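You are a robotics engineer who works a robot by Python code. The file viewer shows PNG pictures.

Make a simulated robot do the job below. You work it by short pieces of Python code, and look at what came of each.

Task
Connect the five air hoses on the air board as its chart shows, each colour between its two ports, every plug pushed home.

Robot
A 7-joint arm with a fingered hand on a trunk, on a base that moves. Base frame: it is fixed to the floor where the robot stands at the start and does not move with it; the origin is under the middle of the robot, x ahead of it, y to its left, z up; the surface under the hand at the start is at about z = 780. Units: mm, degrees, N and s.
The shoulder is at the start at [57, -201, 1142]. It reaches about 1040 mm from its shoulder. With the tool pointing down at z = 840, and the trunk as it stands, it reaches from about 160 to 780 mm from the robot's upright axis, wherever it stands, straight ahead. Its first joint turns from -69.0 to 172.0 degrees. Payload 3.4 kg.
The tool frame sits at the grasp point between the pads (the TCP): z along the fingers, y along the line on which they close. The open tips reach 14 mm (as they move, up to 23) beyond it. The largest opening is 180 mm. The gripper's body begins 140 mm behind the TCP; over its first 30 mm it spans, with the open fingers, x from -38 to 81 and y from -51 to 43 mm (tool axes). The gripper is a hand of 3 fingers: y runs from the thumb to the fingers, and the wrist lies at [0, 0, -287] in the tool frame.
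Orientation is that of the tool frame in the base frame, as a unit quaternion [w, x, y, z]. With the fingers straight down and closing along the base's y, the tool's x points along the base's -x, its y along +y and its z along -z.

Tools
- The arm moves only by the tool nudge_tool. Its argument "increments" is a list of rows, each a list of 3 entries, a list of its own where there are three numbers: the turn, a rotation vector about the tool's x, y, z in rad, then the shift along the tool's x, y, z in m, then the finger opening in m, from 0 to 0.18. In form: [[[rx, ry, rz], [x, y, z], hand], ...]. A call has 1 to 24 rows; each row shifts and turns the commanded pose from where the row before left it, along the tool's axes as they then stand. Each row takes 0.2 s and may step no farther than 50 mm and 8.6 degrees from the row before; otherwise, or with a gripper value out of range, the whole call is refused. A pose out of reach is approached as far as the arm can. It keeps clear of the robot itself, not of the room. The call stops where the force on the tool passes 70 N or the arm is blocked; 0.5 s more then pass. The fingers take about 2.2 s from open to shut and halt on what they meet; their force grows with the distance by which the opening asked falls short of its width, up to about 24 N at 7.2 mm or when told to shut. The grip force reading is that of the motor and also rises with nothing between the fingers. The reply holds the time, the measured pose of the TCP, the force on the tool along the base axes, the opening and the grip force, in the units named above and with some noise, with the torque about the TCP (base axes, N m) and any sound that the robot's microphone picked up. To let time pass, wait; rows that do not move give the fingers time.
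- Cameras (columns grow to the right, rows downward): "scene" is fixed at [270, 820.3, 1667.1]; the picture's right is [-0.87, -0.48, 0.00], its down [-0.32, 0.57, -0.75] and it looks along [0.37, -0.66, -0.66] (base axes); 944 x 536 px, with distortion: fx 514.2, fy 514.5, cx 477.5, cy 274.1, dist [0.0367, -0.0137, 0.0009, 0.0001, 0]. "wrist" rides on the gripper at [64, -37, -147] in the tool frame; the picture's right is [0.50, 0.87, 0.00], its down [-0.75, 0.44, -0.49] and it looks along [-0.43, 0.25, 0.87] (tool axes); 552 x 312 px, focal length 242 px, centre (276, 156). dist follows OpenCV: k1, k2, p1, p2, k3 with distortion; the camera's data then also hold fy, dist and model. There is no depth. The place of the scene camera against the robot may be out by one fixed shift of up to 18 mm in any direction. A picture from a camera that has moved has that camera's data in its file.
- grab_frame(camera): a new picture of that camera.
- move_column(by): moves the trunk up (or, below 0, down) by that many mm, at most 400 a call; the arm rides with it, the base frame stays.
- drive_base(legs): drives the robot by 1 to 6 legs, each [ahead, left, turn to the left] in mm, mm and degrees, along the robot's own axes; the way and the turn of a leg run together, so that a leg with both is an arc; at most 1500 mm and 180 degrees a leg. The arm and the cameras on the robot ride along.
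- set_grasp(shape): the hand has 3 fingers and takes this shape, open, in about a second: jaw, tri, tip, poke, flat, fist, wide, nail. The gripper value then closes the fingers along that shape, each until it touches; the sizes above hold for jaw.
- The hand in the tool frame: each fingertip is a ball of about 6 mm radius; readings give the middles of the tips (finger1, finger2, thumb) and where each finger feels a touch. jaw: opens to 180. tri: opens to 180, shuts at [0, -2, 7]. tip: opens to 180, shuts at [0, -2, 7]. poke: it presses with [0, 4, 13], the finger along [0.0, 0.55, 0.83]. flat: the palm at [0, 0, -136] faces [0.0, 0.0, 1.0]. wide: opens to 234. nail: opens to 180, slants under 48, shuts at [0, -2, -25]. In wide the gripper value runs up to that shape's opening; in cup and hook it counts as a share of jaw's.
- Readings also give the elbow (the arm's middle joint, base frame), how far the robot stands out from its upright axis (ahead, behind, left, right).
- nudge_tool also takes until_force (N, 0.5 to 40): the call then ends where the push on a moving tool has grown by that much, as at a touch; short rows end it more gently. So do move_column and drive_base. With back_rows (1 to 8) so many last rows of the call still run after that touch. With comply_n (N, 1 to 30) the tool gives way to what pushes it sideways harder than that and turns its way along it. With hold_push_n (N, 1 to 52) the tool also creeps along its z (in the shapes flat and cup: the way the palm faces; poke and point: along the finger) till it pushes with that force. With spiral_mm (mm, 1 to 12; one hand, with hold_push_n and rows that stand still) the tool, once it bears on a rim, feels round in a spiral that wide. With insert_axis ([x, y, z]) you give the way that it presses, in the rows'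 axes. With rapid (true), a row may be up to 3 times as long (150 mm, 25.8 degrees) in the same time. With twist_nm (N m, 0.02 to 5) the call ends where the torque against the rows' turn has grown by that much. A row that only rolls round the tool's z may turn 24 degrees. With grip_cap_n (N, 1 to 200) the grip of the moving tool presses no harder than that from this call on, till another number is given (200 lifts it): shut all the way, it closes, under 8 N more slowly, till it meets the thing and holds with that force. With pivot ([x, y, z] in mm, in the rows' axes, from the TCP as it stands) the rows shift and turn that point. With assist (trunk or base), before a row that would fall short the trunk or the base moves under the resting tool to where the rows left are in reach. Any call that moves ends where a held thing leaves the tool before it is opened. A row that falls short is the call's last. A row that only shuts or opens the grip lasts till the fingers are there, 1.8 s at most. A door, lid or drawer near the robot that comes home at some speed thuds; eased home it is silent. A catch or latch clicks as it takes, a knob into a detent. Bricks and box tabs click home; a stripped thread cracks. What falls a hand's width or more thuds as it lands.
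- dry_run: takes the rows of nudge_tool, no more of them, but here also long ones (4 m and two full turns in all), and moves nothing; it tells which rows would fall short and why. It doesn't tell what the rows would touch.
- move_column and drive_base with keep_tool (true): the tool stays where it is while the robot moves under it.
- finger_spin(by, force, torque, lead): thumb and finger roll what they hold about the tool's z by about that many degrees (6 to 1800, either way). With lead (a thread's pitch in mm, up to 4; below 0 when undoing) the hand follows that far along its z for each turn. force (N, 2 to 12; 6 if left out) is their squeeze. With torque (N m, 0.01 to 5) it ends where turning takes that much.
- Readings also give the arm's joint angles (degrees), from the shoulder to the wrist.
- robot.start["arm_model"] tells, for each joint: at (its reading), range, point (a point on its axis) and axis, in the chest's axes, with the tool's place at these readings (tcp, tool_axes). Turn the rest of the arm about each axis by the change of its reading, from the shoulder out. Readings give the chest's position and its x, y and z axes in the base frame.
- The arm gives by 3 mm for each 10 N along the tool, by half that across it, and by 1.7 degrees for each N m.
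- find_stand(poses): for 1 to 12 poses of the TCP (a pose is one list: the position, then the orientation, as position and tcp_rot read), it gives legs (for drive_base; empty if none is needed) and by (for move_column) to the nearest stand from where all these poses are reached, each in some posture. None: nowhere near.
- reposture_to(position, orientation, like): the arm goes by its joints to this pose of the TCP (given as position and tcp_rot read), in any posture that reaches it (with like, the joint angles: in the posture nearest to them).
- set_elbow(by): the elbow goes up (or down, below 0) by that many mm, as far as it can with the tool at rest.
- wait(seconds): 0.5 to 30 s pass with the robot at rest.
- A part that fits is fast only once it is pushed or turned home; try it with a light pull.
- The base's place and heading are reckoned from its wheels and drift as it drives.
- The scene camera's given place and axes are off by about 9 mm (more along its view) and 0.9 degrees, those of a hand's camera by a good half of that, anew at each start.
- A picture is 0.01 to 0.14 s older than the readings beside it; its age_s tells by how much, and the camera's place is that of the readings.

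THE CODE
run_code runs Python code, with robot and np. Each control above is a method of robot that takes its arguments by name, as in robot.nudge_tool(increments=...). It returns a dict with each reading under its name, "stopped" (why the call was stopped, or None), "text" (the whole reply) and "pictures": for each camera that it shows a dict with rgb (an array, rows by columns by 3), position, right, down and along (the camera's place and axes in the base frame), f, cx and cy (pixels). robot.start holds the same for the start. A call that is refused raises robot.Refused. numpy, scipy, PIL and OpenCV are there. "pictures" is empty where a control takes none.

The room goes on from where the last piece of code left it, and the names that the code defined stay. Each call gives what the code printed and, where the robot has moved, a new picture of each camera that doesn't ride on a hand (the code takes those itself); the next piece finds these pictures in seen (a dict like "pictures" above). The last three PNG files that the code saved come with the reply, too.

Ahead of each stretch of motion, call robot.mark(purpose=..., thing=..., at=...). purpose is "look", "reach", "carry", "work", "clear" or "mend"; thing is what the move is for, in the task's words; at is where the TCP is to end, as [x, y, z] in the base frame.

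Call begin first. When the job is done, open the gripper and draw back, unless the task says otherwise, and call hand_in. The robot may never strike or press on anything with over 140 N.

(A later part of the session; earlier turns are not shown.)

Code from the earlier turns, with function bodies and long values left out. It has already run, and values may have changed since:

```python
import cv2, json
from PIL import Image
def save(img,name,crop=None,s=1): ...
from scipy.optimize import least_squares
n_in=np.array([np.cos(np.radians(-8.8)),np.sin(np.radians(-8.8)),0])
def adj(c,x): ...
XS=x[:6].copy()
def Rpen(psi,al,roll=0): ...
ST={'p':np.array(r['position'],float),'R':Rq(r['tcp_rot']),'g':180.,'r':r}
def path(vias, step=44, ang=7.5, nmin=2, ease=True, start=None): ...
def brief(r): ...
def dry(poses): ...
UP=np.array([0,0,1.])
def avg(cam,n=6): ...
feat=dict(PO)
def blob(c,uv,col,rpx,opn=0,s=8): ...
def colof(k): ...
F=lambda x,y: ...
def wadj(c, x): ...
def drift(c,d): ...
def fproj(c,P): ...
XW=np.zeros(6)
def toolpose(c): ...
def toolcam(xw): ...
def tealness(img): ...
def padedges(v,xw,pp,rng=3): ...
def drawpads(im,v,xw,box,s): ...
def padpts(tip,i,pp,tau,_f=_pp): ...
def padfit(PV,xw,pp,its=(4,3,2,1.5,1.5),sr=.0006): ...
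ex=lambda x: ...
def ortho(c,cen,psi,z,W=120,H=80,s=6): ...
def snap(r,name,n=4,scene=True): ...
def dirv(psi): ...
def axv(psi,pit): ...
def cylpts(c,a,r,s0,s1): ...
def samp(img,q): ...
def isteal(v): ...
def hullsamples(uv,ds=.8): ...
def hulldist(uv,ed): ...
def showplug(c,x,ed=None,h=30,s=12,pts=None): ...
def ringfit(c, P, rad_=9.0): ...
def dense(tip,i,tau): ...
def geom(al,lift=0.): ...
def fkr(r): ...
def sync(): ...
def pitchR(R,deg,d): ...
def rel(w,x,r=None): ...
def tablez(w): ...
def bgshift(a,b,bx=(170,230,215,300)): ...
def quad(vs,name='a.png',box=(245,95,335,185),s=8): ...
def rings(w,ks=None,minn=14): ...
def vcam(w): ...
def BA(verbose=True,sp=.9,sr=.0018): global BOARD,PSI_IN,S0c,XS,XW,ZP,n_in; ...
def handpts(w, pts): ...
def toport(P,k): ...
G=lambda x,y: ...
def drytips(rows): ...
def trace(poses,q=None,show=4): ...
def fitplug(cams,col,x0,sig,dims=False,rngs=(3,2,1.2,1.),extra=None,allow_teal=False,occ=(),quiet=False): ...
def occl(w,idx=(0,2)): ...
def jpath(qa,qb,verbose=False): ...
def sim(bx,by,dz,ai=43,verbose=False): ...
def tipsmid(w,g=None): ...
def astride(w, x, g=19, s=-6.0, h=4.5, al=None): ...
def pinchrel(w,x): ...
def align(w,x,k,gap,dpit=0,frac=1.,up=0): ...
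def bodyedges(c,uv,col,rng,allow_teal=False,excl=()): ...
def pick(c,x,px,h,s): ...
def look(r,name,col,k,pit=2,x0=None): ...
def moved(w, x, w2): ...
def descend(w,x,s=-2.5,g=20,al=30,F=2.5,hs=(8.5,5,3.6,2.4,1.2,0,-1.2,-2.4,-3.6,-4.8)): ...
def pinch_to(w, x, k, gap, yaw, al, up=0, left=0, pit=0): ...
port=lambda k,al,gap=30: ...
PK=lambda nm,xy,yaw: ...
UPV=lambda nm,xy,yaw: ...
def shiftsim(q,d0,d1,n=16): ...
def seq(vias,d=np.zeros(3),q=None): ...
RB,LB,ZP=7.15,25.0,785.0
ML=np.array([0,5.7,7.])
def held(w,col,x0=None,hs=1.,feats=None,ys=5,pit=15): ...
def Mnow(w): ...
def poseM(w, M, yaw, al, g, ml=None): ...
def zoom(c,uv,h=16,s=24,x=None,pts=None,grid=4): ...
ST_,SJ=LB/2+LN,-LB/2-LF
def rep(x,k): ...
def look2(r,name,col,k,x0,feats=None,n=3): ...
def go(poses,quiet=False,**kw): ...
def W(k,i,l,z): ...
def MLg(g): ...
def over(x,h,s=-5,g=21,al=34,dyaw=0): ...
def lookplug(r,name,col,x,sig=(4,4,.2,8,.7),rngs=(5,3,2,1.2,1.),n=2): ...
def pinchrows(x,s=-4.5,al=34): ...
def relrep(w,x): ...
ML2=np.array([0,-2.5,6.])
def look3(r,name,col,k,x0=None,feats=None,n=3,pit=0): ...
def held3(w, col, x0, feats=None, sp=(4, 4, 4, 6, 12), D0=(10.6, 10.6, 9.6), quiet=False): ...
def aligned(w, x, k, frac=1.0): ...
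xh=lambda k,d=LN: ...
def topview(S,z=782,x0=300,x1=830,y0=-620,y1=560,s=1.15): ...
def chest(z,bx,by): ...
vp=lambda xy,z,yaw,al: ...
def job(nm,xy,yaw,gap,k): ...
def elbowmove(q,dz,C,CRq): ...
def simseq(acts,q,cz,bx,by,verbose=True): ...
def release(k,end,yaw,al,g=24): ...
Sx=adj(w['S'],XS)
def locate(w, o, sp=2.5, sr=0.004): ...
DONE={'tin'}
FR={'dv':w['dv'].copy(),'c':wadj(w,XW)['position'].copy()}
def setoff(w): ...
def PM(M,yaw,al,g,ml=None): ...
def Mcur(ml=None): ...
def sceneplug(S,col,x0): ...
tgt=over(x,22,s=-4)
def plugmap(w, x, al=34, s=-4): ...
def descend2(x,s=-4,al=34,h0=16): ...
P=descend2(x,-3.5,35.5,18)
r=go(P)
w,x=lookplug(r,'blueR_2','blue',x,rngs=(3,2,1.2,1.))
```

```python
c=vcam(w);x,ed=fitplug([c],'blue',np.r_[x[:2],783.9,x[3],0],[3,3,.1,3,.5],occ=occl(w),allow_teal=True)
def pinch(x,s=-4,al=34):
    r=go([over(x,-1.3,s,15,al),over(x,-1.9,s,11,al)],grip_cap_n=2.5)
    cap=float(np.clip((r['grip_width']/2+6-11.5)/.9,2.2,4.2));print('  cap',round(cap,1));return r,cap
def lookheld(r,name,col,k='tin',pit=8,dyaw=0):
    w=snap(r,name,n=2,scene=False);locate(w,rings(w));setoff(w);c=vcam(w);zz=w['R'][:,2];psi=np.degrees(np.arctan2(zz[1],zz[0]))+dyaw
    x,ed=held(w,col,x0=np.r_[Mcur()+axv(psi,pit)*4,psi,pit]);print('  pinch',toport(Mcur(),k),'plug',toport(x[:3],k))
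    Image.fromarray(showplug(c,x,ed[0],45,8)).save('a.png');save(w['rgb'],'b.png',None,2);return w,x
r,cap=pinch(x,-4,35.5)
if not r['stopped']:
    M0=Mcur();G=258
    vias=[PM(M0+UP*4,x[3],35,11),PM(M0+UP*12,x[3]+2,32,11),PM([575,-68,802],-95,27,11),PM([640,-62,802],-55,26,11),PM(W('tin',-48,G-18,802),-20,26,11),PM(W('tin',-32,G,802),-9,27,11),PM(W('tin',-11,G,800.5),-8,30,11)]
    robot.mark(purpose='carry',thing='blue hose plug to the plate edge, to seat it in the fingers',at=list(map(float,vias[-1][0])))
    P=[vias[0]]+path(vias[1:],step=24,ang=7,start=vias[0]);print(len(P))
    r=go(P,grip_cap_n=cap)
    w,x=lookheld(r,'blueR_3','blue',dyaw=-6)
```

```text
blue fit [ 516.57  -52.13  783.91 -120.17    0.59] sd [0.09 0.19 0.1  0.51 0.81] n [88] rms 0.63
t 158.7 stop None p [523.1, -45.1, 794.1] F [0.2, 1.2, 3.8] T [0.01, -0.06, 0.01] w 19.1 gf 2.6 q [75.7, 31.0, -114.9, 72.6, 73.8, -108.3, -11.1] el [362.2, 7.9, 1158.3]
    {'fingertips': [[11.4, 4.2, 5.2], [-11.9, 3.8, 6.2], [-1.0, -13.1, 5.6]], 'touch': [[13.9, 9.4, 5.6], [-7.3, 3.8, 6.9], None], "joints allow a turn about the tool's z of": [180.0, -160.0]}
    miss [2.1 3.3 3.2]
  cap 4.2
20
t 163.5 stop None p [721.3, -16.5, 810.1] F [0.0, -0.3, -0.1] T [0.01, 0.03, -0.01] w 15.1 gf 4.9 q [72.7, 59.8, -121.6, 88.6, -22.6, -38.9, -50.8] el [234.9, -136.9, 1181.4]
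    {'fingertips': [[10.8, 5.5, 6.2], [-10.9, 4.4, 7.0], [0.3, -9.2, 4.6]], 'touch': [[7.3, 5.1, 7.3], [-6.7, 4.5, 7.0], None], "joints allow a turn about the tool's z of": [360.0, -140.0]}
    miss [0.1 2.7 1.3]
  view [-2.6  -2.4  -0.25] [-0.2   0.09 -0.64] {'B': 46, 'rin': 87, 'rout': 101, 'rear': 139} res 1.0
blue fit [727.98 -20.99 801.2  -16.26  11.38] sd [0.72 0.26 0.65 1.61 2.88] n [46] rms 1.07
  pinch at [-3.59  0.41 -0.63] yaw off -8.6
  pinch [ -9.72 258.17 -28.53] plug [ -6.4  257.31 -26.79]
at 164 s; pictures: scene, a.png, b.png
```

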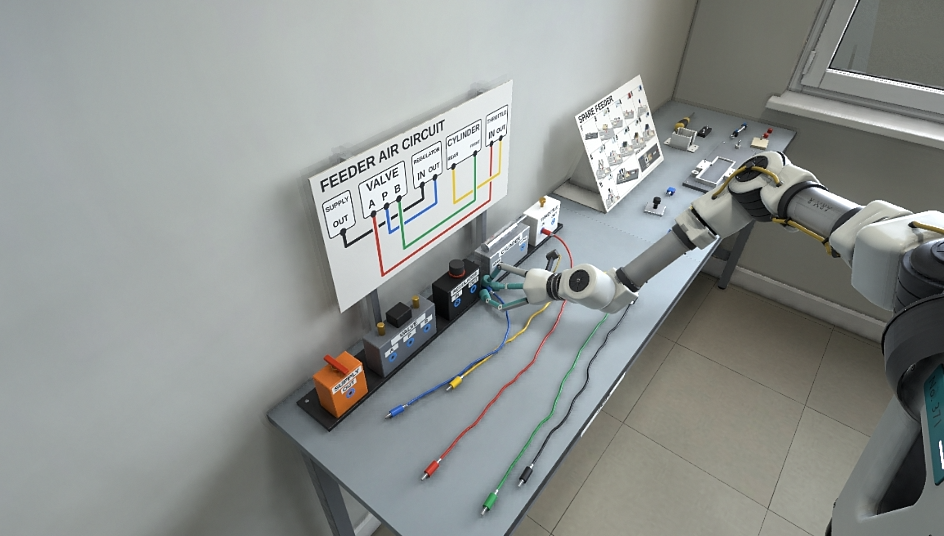

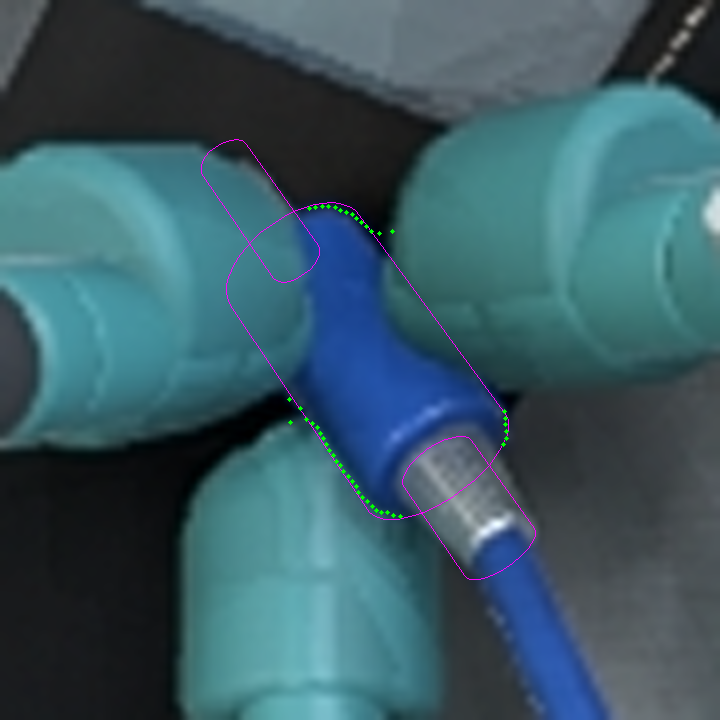

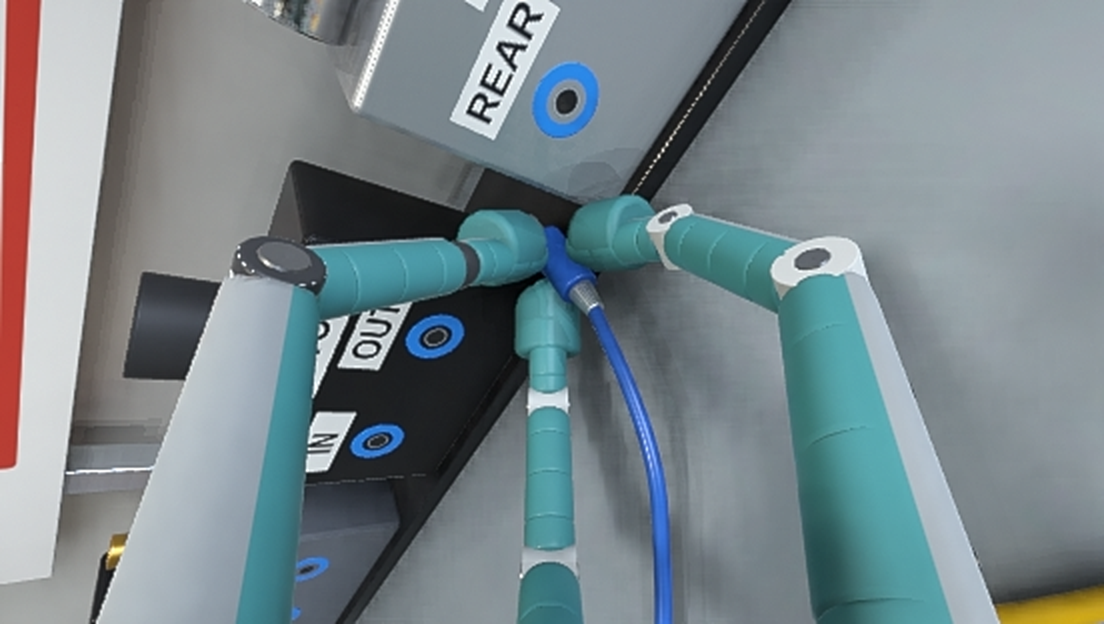

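```python
def seat(G,i=-11.2,yaw=-8.3):
    robot.mark(purpose='work',thing='seat the plug in the fingers on the plate edge',at=list(map(float,PM(W('tin',i,G,787),yaw,32,11)[0])))
    return go([PM(W('tin',i,G,z),yaw,al,11) for z,al in ((797,31),(793.3,32),(789.8,32),(787,32))],grip_cap_n=2)
r=seat(258)
w=snap(r,'blueR_4',n=2,scene=False);locate(w,rings(w));c=vcam(w)
x,ed=fitplug([c],'blue',np.r_[x[:2],795.5,x[3],3],[3,3,.5,4,5],occ=occl(w),allow_teal=True);relrep(w,x);print(toport(handpts(w,ML)[0],'tin'))
Image.fromarray(showplug(c,x,ed[0],45,8)).save('a.png')
```

```text
t 164.7 stop stopped in row 4: the held thing left the tool; the commanded pose is now the measured one p [721.8, -16.8, 805.6] F [-1.1, 0.6, 0.9] T [-0.04, -0.05, -0.01] w 15.2 gf 2.6 q [73.3, 59.6, -122.0, 88.7, -19.7, -38.1, -52.4] el [241.2, -131.4, 1180.9]
    {'fingertips': [[11.4, 6.2, 7.1], [-12.2, 5.1, 5.9], [0.5, -11.5, 5.7]], 'touch': [[7.1, 5.1, 7.2], [-7.1, 5.2, 7.0], None], "joints allow a turn about the tool's z of": [360.0, -130.0], 'stopped in row 4': 'the held thing left the tool; the commanded pose is now the measured one'}
    miss [1.8 2.4 9.1]
  view [-2.24 -2.55 -0.42] [-0.37  0.11 -0.75] {'B': 35, 'rin': 89, 'rout': 103, 'rear': 143} res 1.2
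blue fit [724.8  -21.69 797.54 -13.23  10.34] sd [1.   0.37 0.96 1.63 3.12] n [56] rms 1.26
  tips in plug frame [[-1.1, -9.8, -3.7], [-3.3, 13.7, -1.8], [8.7, 1.8, 10.5]]
[-10.58 257.81 -33.86]
at 165 s; pictures: scene, a.png
```

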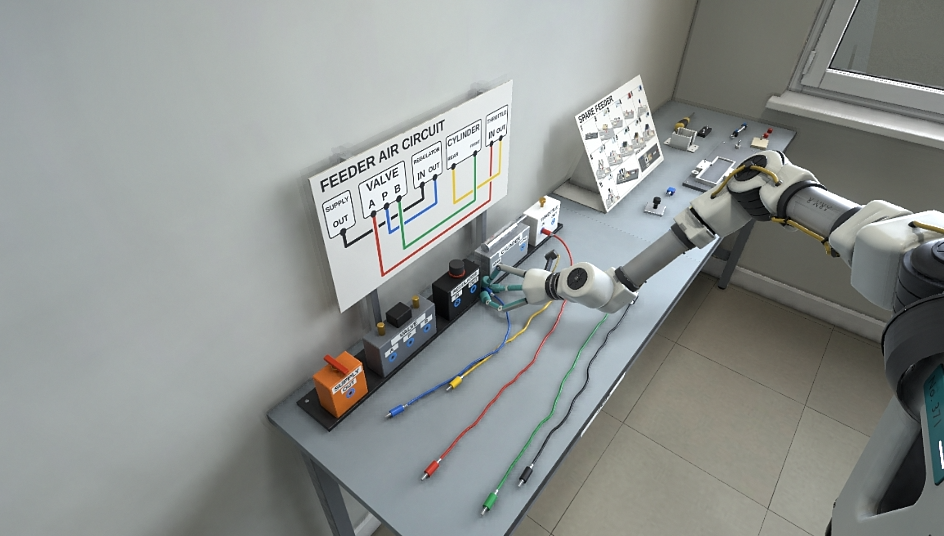

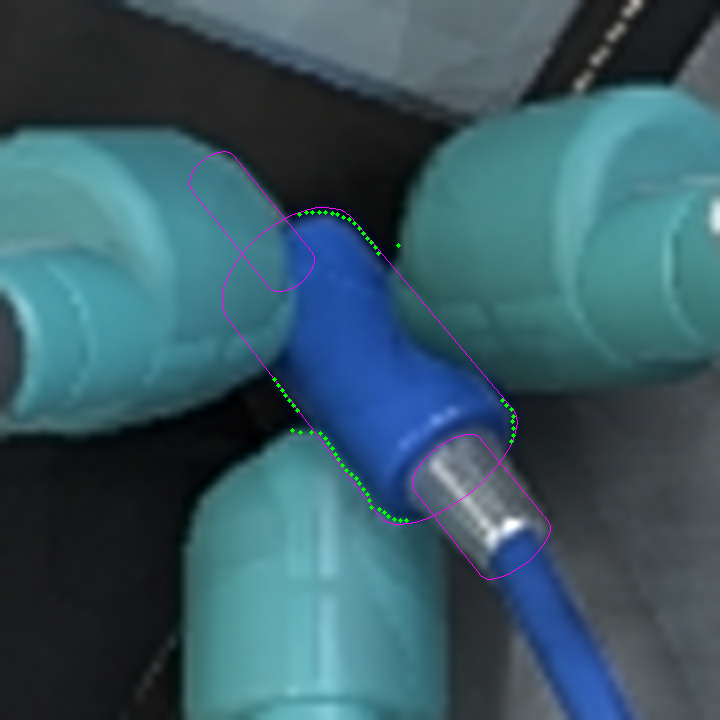

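```python
setoff(w)
r=go([PM(W('tin',-11.2,258,z),-8.3,32,11) for z in (791.5,789,786.8)])
w=snap(r,'blueR_5',n=2,scene=False);locate(w,rings(w));c=vcam(w)
x,ed=fitplug([c],'blue',np.r_[x[:2],795.5,x[3],3],[3,3,.3,4,5],occ=occl(w),allow_teal=True);relrep(w,x);print(toport(handpts(w,ML)[0],'tin'))
Image.fromarray(showplug(c,x,ed[0],45,8)).save('a.png')
```

```text
t 165.7 stop None p [720.9, -16.1, 800.6] F [0.9, 0.3, 4.0] T [-0.02, -0.04, -0.01] w 15.5 gf 2.2 q [72.4, 59.2, -121.6, 87.8, -20.7, -38.1, -51.4] el [237.9, -132.9, 1175.5]
    {'fingertips': [[11.4, 6.2, 7.1], [-12.3, 3.9, 6.8], [0.3, -13.8, 6.8]], 'touch': [[5.5, 4.1, 5.5], [-7.4, 3.1, 5.9], [0.8, -9.8, 9.6]], "joints allow a turn about the tool's z of": [360.0, -140.0]}
    miss [-0.4 -0.6  2.9]
  view [-2.14 -2.99  0.71] [-0.33  0.08 -0.77] {'B': 28, 'rin': 91, 'rout': 106, 'rear': 148} res 1.1
blue fit [725.06 -21.61 797.06 -14.3    7.04] sd [0.98 0.35 0.92 1.39 2.26] n [64] rms 0.97
  tips in plug frame [[-2.1, -9.8, -7.4], [-3.3, 13.9, -5.3], [9.0, 2.4, 8.5]]
[-11.14 258.08 -38.11]
at 166 s; pictures: scene, a.png
```

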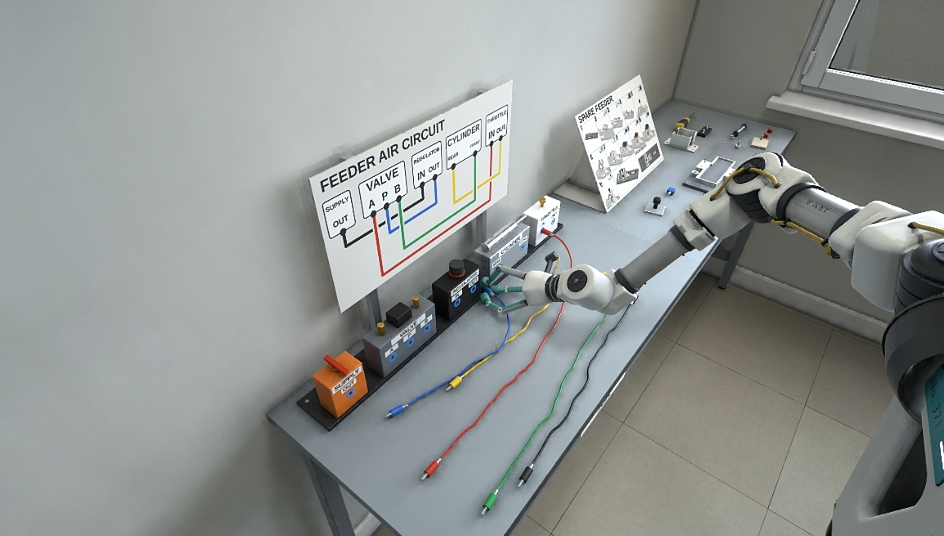

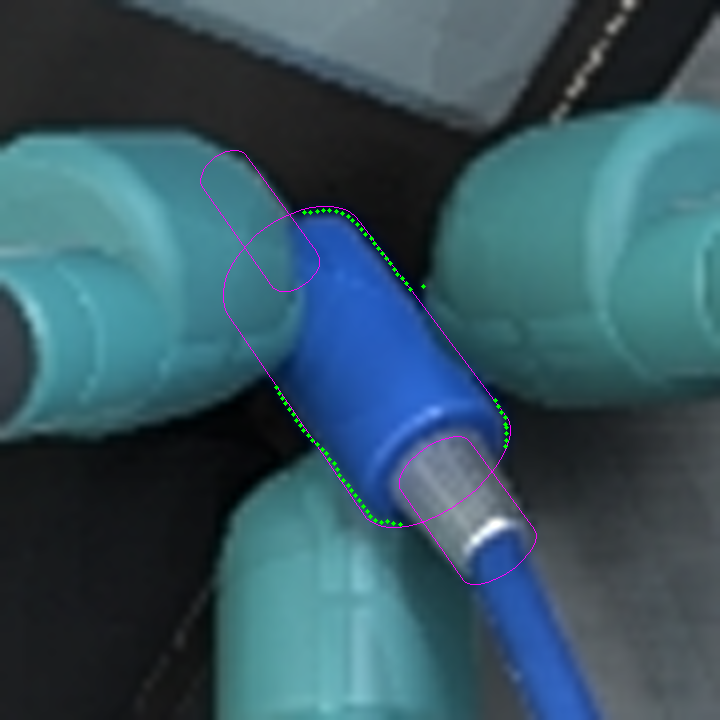

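```python
r=go([PM(W('tin',-11.2,258,z),-8.3,32,11) for z in (784.5,)])
def firm(G,i=-11.2,z0=785.5,yaw=-8.3):
    return go([PM(W('tin',i,G,z0),yaw,32,5),PM(W('tin',i,G,z0+1.5),yaw,32,0),PM(W('tin',i,G,789.5),yaw,31,0),PM(W('tin',i-.3,G,792),yaw,29,0)],grip_cap_n=16)
r=firm(258)
w=snap(r,'blueR_6',n=2,scene=False);locate(w,rings(w));setoff(w);c=vcam(w)
x,ed=held3(w,'blue',np.r_[x[:2],798,-9,-8]);print(toport(handpts(w,ML)[0],'tin'),toport(x[:3],'tin'))
Image.fromarray(showplug(c,x,ed[0],45,8)).save('a.png')
```

```text
t 166.7 stop None p [721.8, -15.5, 799.2] F [-0.5, 0.5, 5.0] T [0.02, -0.03, 0.02] w 17.6 gf 1.8 q [72.2, 59.1, -121.5, 87.5, -21.0, -38.0, -51.1] el [239.8, -131.0, 1175.6]
    {'fingertips': [[11.8, 4.9, 6.1], [-12.3, 3.9, 6.8], [0.3, -14.8, 7.6]], 'touch': [[6.0, 3.0, 5.5], [-10.3, 1.9, 11.4], [-0.1, -11.0, 9.1]], "joints allow a turn about the tool's z of": [360.0, -140.0]}
    miss [ 0.5 -0.   3.8]
t 168.2 stop None p [719.9, -15.7, 804.0] F [0.2, 0.2, -0.1] T [0.03, -0.02, 0.02] w 15.4 gf 14.3 q [70.8, 59.6, -120.4, 87.9, -24.6, -39.9, -49.2] el [235.4, -133.2, 1171.9]
    {'fingertips': [[9.8, 2.8, 6.0], [-10.5, 3.1, 6.0], [0.0, -9.7, 4.7]], 'touch': [[5.9, 3.3, 6.6], [-6.9, 2.9, 5.1], [-0.8, -8.2, 5.6]], "joints allow a turn about the tool's z of": [360.0, -140.0]}
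    miss [-0.7 -0.3  1.2]
  view [-2.38 -2.35 -0.19] [-0.3   0.1  -0.85] {'B': 31, 'rin': 89, 'rout': 95, 'rear': 143} res 1.1
blue fit [724.37 -20.25 799.08 -16.98   0.84] sd [0.63 0.22 0.53 0.97 2.05] n [43] rms 0.45
  tips in plug frame [[-1.0, -9.8, -2.9], [-4.2, 10.3, -3.3], [2.6, 0.8, 8.5]]
[-13.03 257.78 -34.94] [-10.08 257.52 -28.91]
at 168 s; pictures: scene, a.png
```

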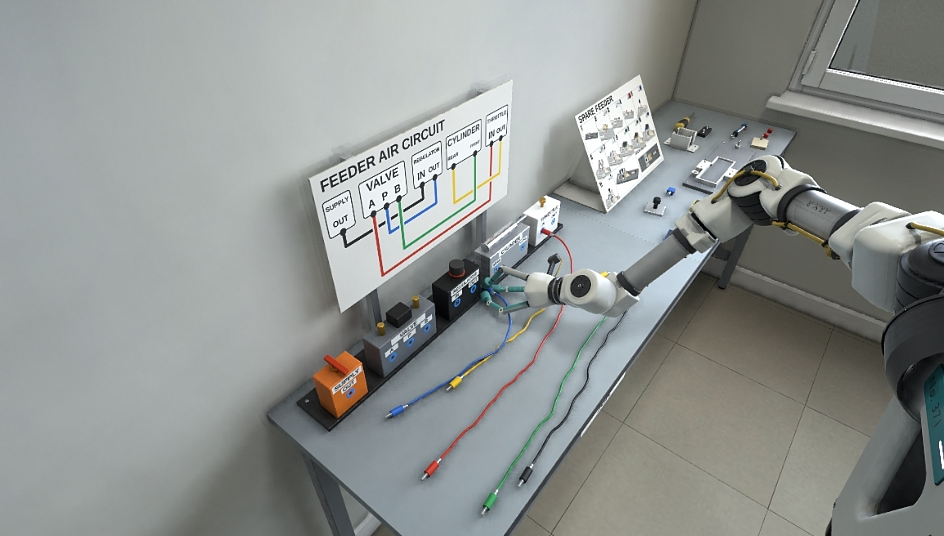

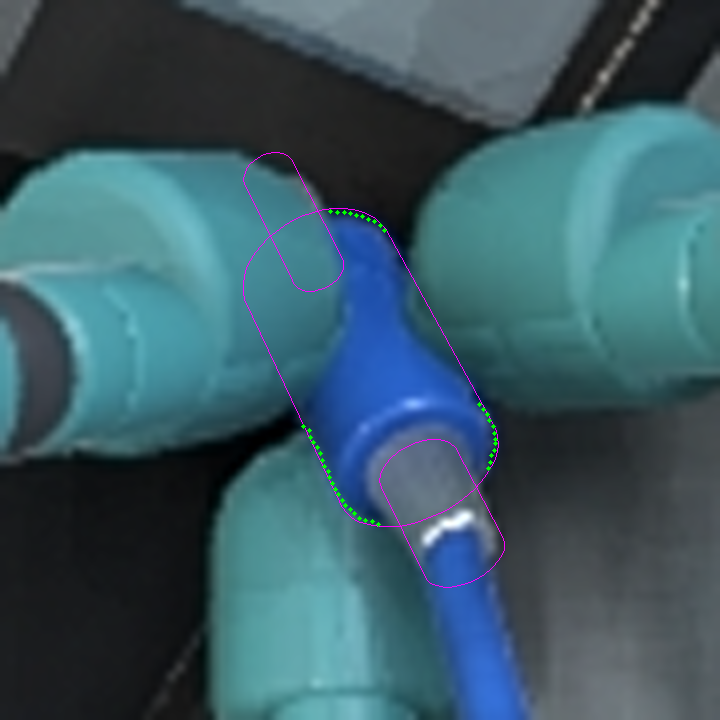

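```python
def toportpath(w,x,G,k,al,yaw=-8.3,gap=8,over_z=None):
    # from the gap to the place before port k, for the point ml on the plug's axis
    a=axv(x[3],x[4]);ml=w['R'].T@(x[:3]-handpts(w,[0,0,0])[0]);L=toport(feat[k],'tin')[1];sg=np.sign(L-G);I=-ST_-gap
    m=toport(Mcur(ml),'tin');zz=w['R'][:,2];a0=np.degrees(np.arcsin(-zz[2]));y0=np.degrees(np.arctan2(zz[1],zz[0]))
    vias=[PM(W('tin',m[0]-10,G,805),y0,a0-1,0,ml),PM(W('tin',I+1,G+sg*4,814),(y0+yaw)/2,(a0+al)/2,0,ml),PM(W('tin',I-3,L-sg*16,825),yaw,al,0,ml),PM(W('tin',I,L,828),yaw,al,0,ml)]
    return vias
vias=toportpath(w,x,258,'rout',27,yaw=-1)
robot.mark(purpose='carry',thing='blue hose plug to regulator OUT',at=list(map(float,vias[-1][0])))
r=go(path(vias,step=16,ang=5))
w0=w
def resid(w): print('  ring residuals',{k:(fproj(vcam(w),feat[k])[0]-v[0]).round(1).tolist() for k,v in w['o'].items()})
w,x=look3(r,'blueR_7','blue','rout',x0=np.r_[W('rout',-34,0,828),-9,2]);resid(w)
```

```text
t 170.0 stop None p [699.5, 30.2, 832.4] F [0.5, -0.6, -1.0] T [-0.01, -0.02, 0.03] w 15.6 gf 15.8 q [71.0, 62.8, -118.9, 94.4, -31.6, -38.5, -50.4] el [218.6, -145.5, 1179.7]
    {'fingertips': [[10.3, 2.6, 5.7], [-10.3, 2.4, 5.9], [-0.1, -8.9, 5.5]], 'touch': [[7.5, 2.4, 6.2], [-6.8, 1.8, 5.3], [0.1, -8.5, 6.5]], "joints allow a turn about the tool's z of": [360.0, -140.0]}
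    miss [-2.8 -1.8  0.9]
  view [-2.3  -1.8  -0.64] [-0.28  0.11 -0.54] {'A': 46, 'P': 60, 'B': 64, 'rin': 59, 'rout': 62} res 0.5
blue fit [707.16  27.4  826.94  -6.81   0.14] sd [0.69 0.33 0.59 1.   2.04] n [39] rms 0.82
  tips in plug frame [[-2.1, -10.2, -2.0], [-4.0, 10.3, -2.1], [1.9, 0.7, 8.2]]
  tip (in,left,up) [-7.74  0.06 -1.01] yaw 1.5 pitch 0.1
  ring residuals {'A': [0.0, 0.2], 'P': [0.2, 0.1], 'B': [-0.2, 0.1], 'rin': [0.1, -0.5], 'rout': [-0.0, 0.2]}
at 170 s; pictures: scene, a.png, b.png
```

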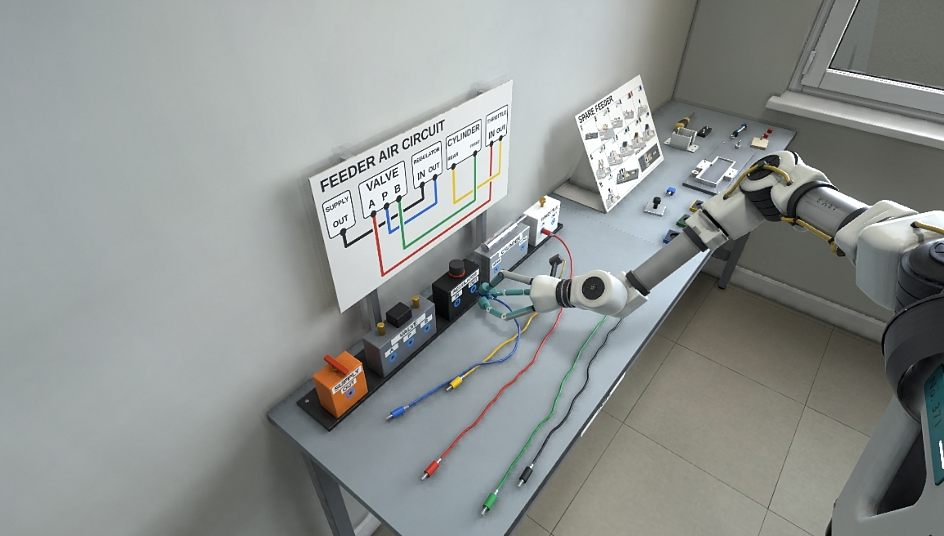

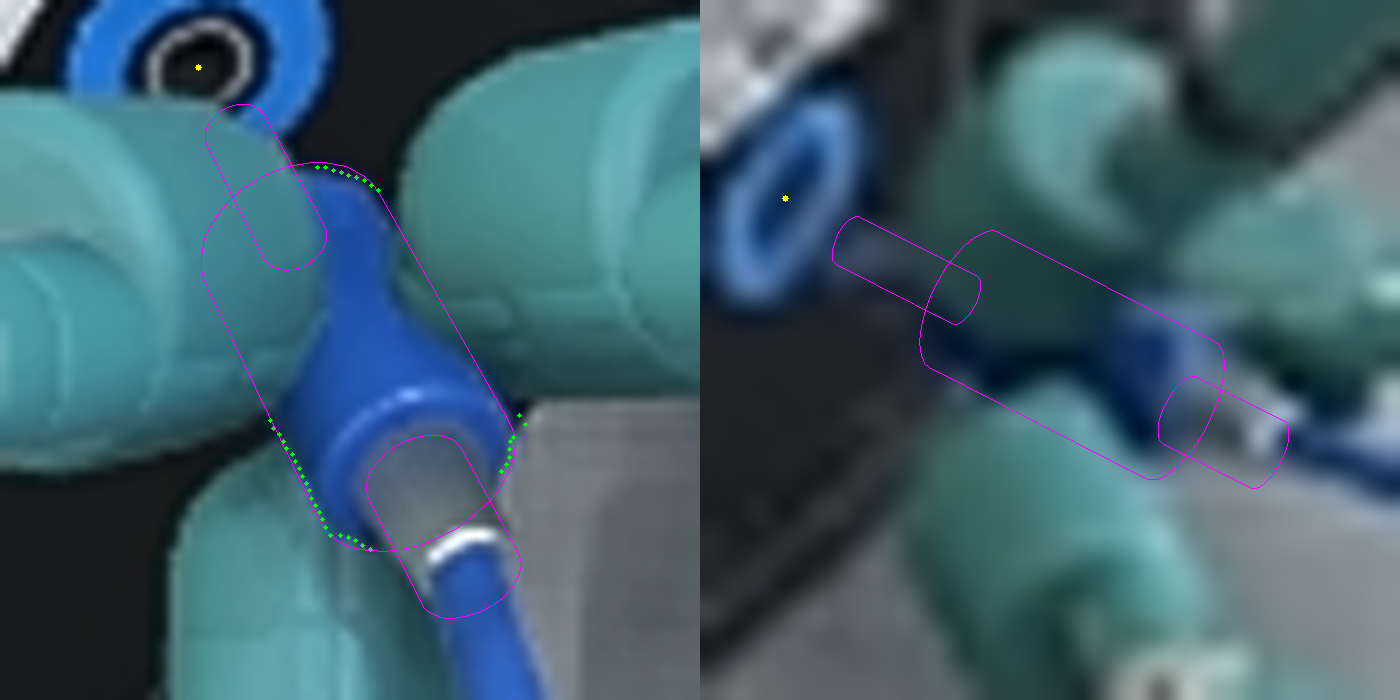

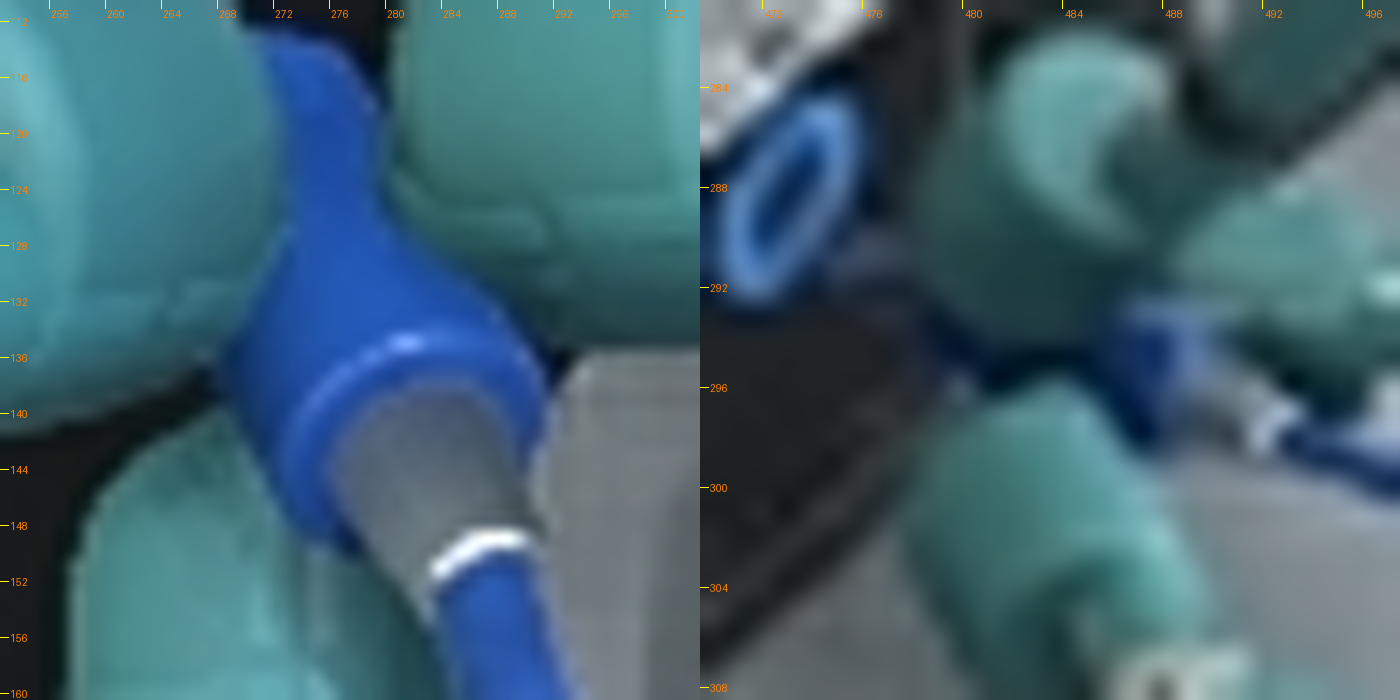

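```python
def insert(w,x,k,cap=None,F1=6,F2=11,frac=1.):
    f,t0=aligned(w,x,k,frac);kw={} if cap is None else {'grip_cap_n':cap}
    robot.mark(purpose='work',thing='push the plug home in port '+k,at=list(map(float,f(14)[0])))
    P=[f(min(t0[0]+2.5,-4.5),t0[1]/3,t0[2]/3,.7),f(-3),f(-1),f(1),f(3),f(5.5)]
    r=go(P,until_force=F1,**kw)
    if r['stopped'] and 'held thing' not in r['stopped']: return r
    r=go([f(d) for d in (8,10.5,12.5,14,15.5,17,18.5,20,21.5)],until_force=F2)
    return r
def homeview(r,name,k):
    w=snap(r,name,n=2,scene=False);w['S']=adj(avg('scene',2),XS);locate(w,rings(w));setoff(w);c=vcam(w)
    print('  fingers at',toport(handpts(w,ML2)[0],k))
    Image.fromarray(np.hstack([showplug(c,xh(k),None,35,10,pts=feat[k]),showplug(w['S'],xh(k),None,14,25,pts=feat[k])])).save('a.png');return w
r=insert(w,x,'rout',cap=13)
w=homeview(r,'blueR_8','rout')
```

```text
t 171.6 stop None p [712.0, 30.0, 832.8] F [-4.2, -0.8, 2.3] T [-0.04, -0.09, -0.04] w 15.4 gf 12.7 q [72.1, 60.9, -120.0, 93.1, -28.9, -39.9, -50.5] el [231.8, -138.8, 1182.4]
    {'fingertips': [[9.3, 4.8, 5.7], [-10.3, 2.4, 5.9], [-0.4, -9.8, 5.5]], 'touch': [[5.6, 3.2, 5.5], [-7.3, 3.1, 4.8], [-0.1, -8.2, 8.4]], "joints allow a turn about the tool's z of": [360.0, -140.0]}
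    miss [-3.6 -0.9  0.2]
t 174.4 stop stopped in row 9: the force on the tool changed by as much as was asked; the commanded pose now lies on the row's line, as far along as the tool got p [724.1, 29.2, 833.1] F [-6.0, -0.7, 1.8] T [-0.02, -0.08, -0.08] w 16.1 gf 13.1 q [72.1, 59.9, -119.4, 91.1, -28.2, -38.5, -50.6] el [238.3, -133.9, 1180.0]
    {'fingertips': [[9.9, 5.1, 6.3], [-9.9, 5.2, 5.5], [0.4, -9.0, 4.5]], 'touch': [[6.6, 3.8, 5.7], [-6.4, 3.8, 5.0], [1.1, -8.2, 8.2]], "joints allow a turn about the tool's z of": [360.0, -140.0], 'heard': 'snap', 'stopped in row 9': "the force on the tool changed by as much as was asked; the commanded pose now lies on the row's line, as far along as the tool got"}
    miss [-7.3  0.6  0.5]
  view [-1.85 -4.01 -0.48] [-0.34  0.1  -0.55] {'A': 54, 'P': 63, 'B': 68, 'rin': 84, 'rout': 16} res 0.5
  fingers at [-11.06   0.87   2.57]
at 174 s; pictures: scene, a.png
```

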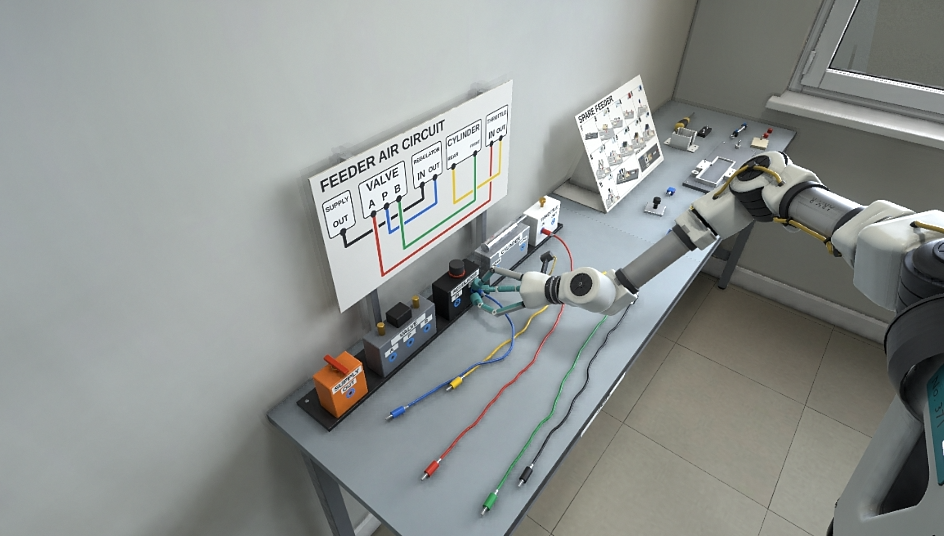

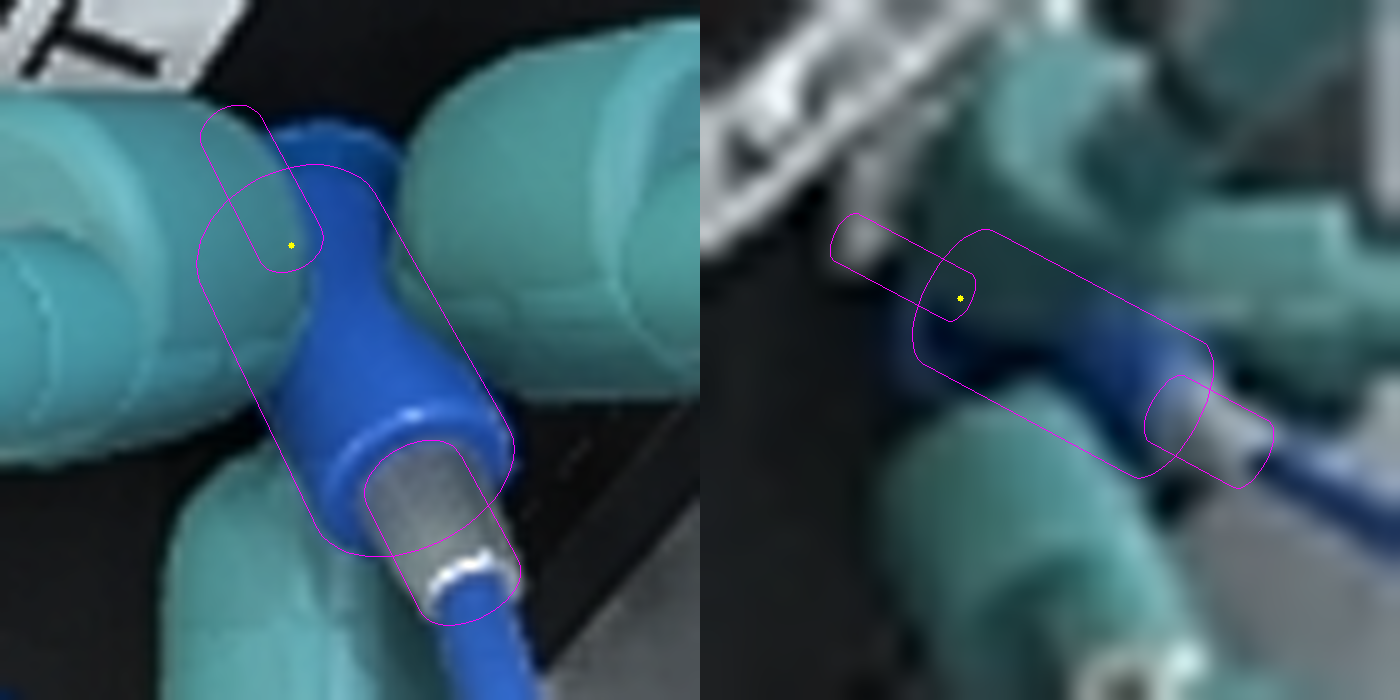

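```python
def pulltest(k,name):
    p0,R0=ST['p'].copy(),ST['R'].copy();Fp=-np.array(ST['r']['contact_force'])@n_in
    robot.mark(purpose='work',thing='light pull on the plug in port '+k,at=list(map(float,p0-n_in*3)))
    r=go([(p0-n_in*d,R0,0) for d in (1.2,2.4,3.4,4.4,5.4,6.4,7.4)],until_force=float(np.clip(Fp,0,8)+5))
    print('  pull',round(np.array(r['contact_force'])@n_in,1));return r,homeview(r,name,k)
r,w=pulltest('rout','blueR_9')
Sx=adj(avg('scene',5),XS);Image.fromarray(topview(Sx)).save('b.png')
x=sceneplug(Sx,'yel',[651,250,77])
```

```text
t 176.1 stop None p [721.4, 28.1, 833.6] F [6.6, -3.1, 0.1] T [0.0, -0.04, -0.07] w 15.6 gf 12.8 q [71.8, 60.2, -119.2, 91.9, -28.4, -39.4, -50.8] el [232.6, -136.2, 1180.0]
    {'fingertips': [[9.6, 4.1, 6.0], [-9.9, 3.6, 6.7], [-0.1, -10.8, 6.5]], 'touch': [[7.5, 3.4, 5.6], [-6.9, 1.5, 5.4], [-0.2, -8.7, 6.7]], "joints allow a turn about the tool's z of": [360.0, -140.0]}
    miss [ 4.6 -3.3  0.6]
  pull 7.0
  view [-1.27 -2.53  0.02] [-0.21  0.07 -0.46] {'A': 57, 'P': 64, 'B': 68, 'rin': 84, 'rout': 18} res 0.6
  fingers at [-13.15   0.86   2.23]
yel fit [650.91 251.12 785.    75.98   0.01] sd [0.77 1.95 0.1  3.28 0.5 ] n [33] rms 0.18
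at 176 s; pictures: scene, a.png, b.png, c.png
```

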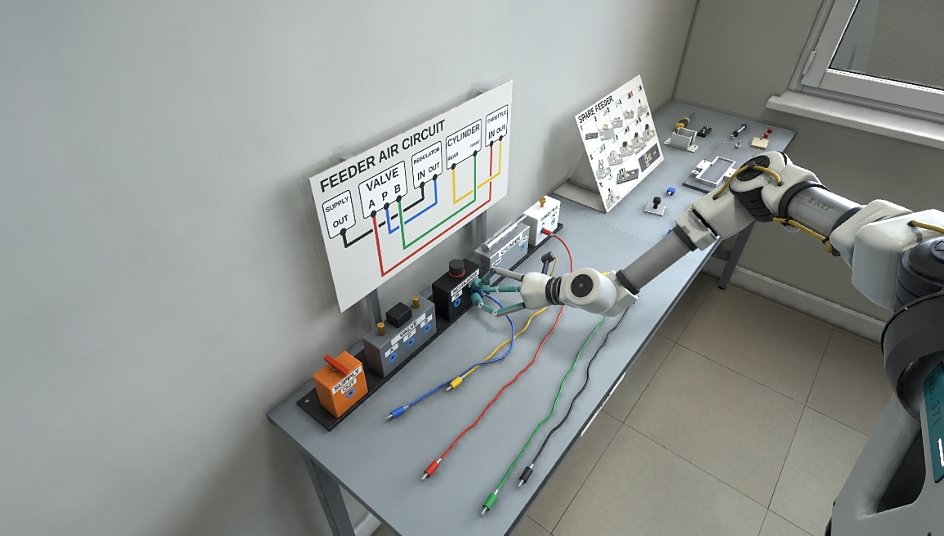

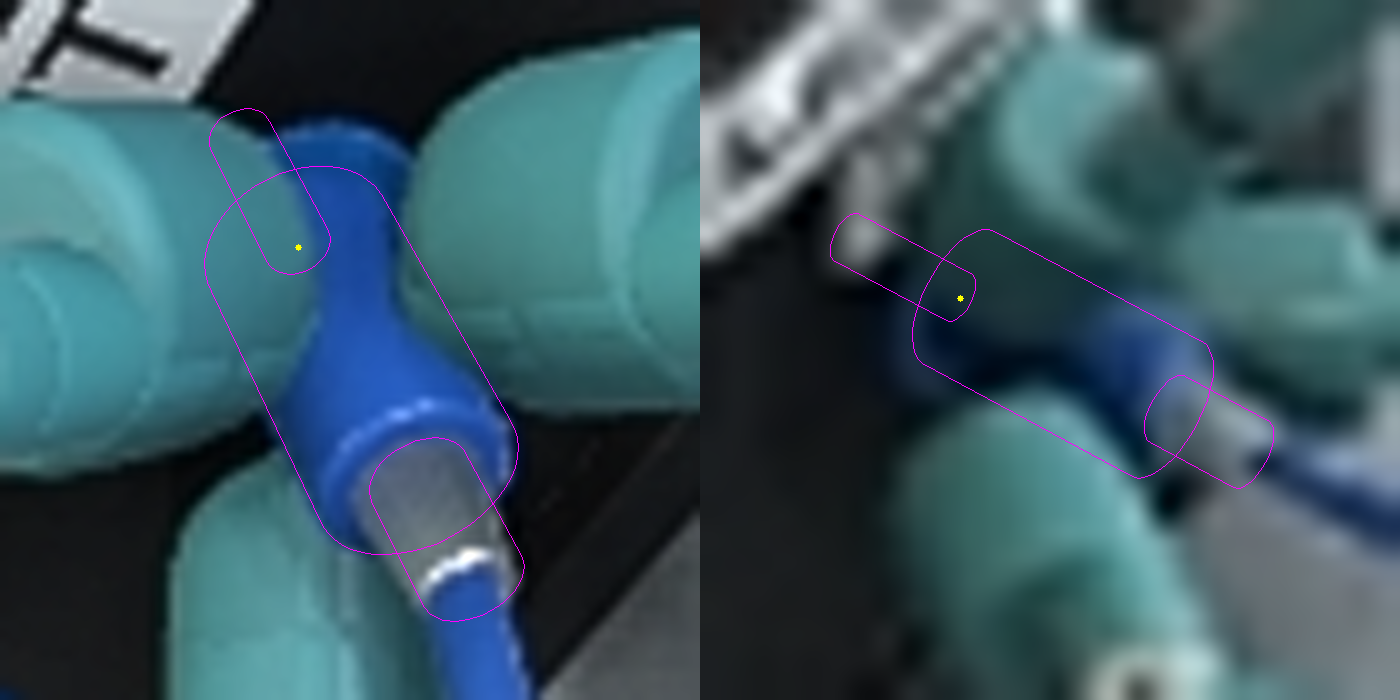

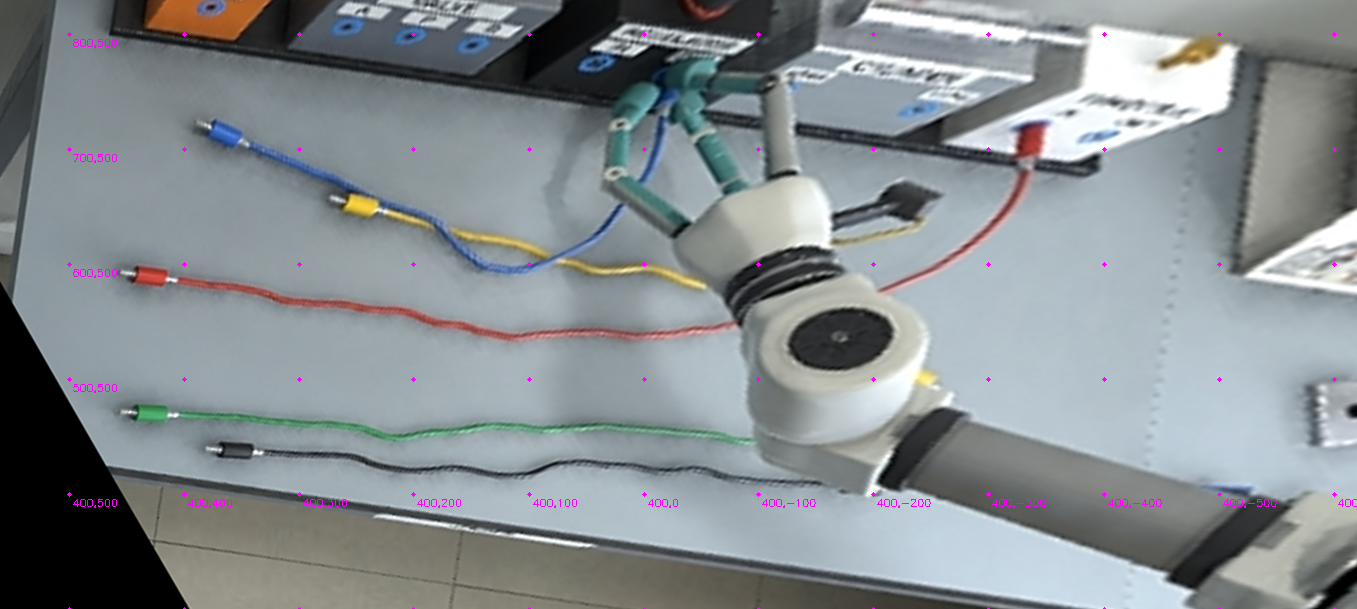

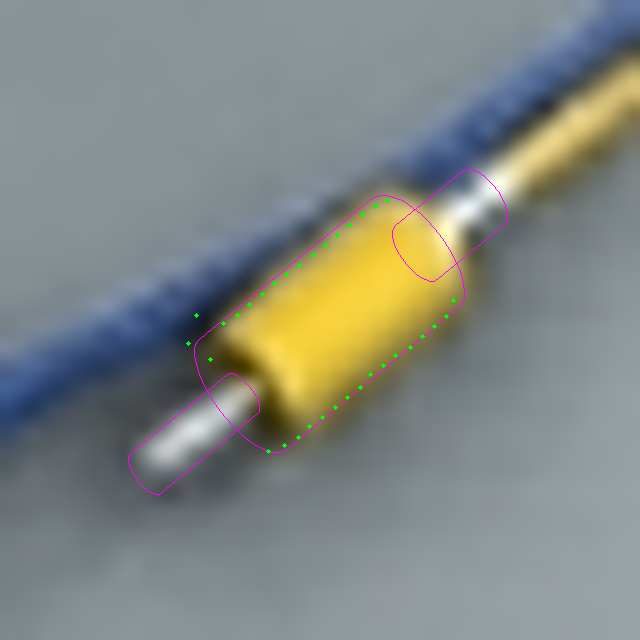

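```python
DONE.add('rout')
p0,R0=ST['p'].copy(),ST['R'].copy()
def release_to(vias,step=36,ang=8):
    p0,R0=ST['p'].copy(),ST['R'].copy();M=Mcur();zz=R0[:,2];y0=np.degrees(np.arctan2(zz[1],zz[0]));a0=np.degrees(np.arcsin(-zz[2]))
    first=(p0+n_in*1.5,R0,20);sec=(p0-n_in*3+UP*4,R0,28)
    return [first,sec]+path([PM(M-n_in*14+UP*26,y0,a0,28)]+vias,step=step,ang=ang,start=sec)
tgt=over(x,22,s=-4)
P=release_to([PM([665,120,858],30,27,26),tgt])
print(len(P));trace(P);dry(P[:24])
robot.mark(purpose='clear',thing='blue plug in regulator OUT',at=list(map(float,P[3][0])))
r=go(P[:4],quiet=True)
robot.mark(purpose='reach',thing='yellow hose plug (left end)',at=list(map(float,tgt[0])))
r=go(P[4:],grip_cap_n=2.5)
w,x=lookplug(r,'yelL_1','yel',x);save(w['rgb'],'b.png',None,2);Image.fromarray(plugmap(w,x)).save('c.png')
```

```text
14
3 [  74.   67. -120.  100.  -32.  -35.  -54.] 0.0 [ 202. -163. 1197.] sv 0.236
7 [  92.   64. -128.   91. -125.  -12.   30.] 0.0 [ 230. -155. 1247.] sv 0.147
11 [  99.   40. -146.   74. -150.  -38.   55.] 0.0 [ 342.  -54. 1281.] sv 0.349
13 [  97.   33. -146.   67. -155.  -45.   58.] 0.0 [ 367.  -15. 1269.] sv 0.321
14 rows; every row is in reach
fingertips at the last pose, as now bent (base frame): [[653.0, 249.0, 812.0], [633.0, 254.0, 813.0], [645.0, 259.0, 824.0]]
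t 180.4 stop None p [641.3, 248.6, 820.6] F [0.2, 0.2, 0.9] T [0.04, 0.04, -0.04] w 19.7 gf 0.0 q [97.3, 32.5, -148.0, 66.6, -152.9, -46.1, 57.2] el [368.8, -7.1, 1271.1]
    {'fingertips': [[13.7, 9.0, 7.0], [-15.1, 8.0, 8.4], [-0.1, -17.0, 7.4]], "joints allow a turn about the tool's z of": [110.0, -230.0]}
    miss [-1.4 -1.9  0.3]
  no ports in view
yel fit [649.7  248.75 785.01  76.69  -0.05] sd [0.12 0.3  0.2  0.87 0.7 ] n [36] rms 0.72
  tips rel [-2.74  6.98 20.95]
at 180 s; pictures: scene, a.png, b.png, c.png
```

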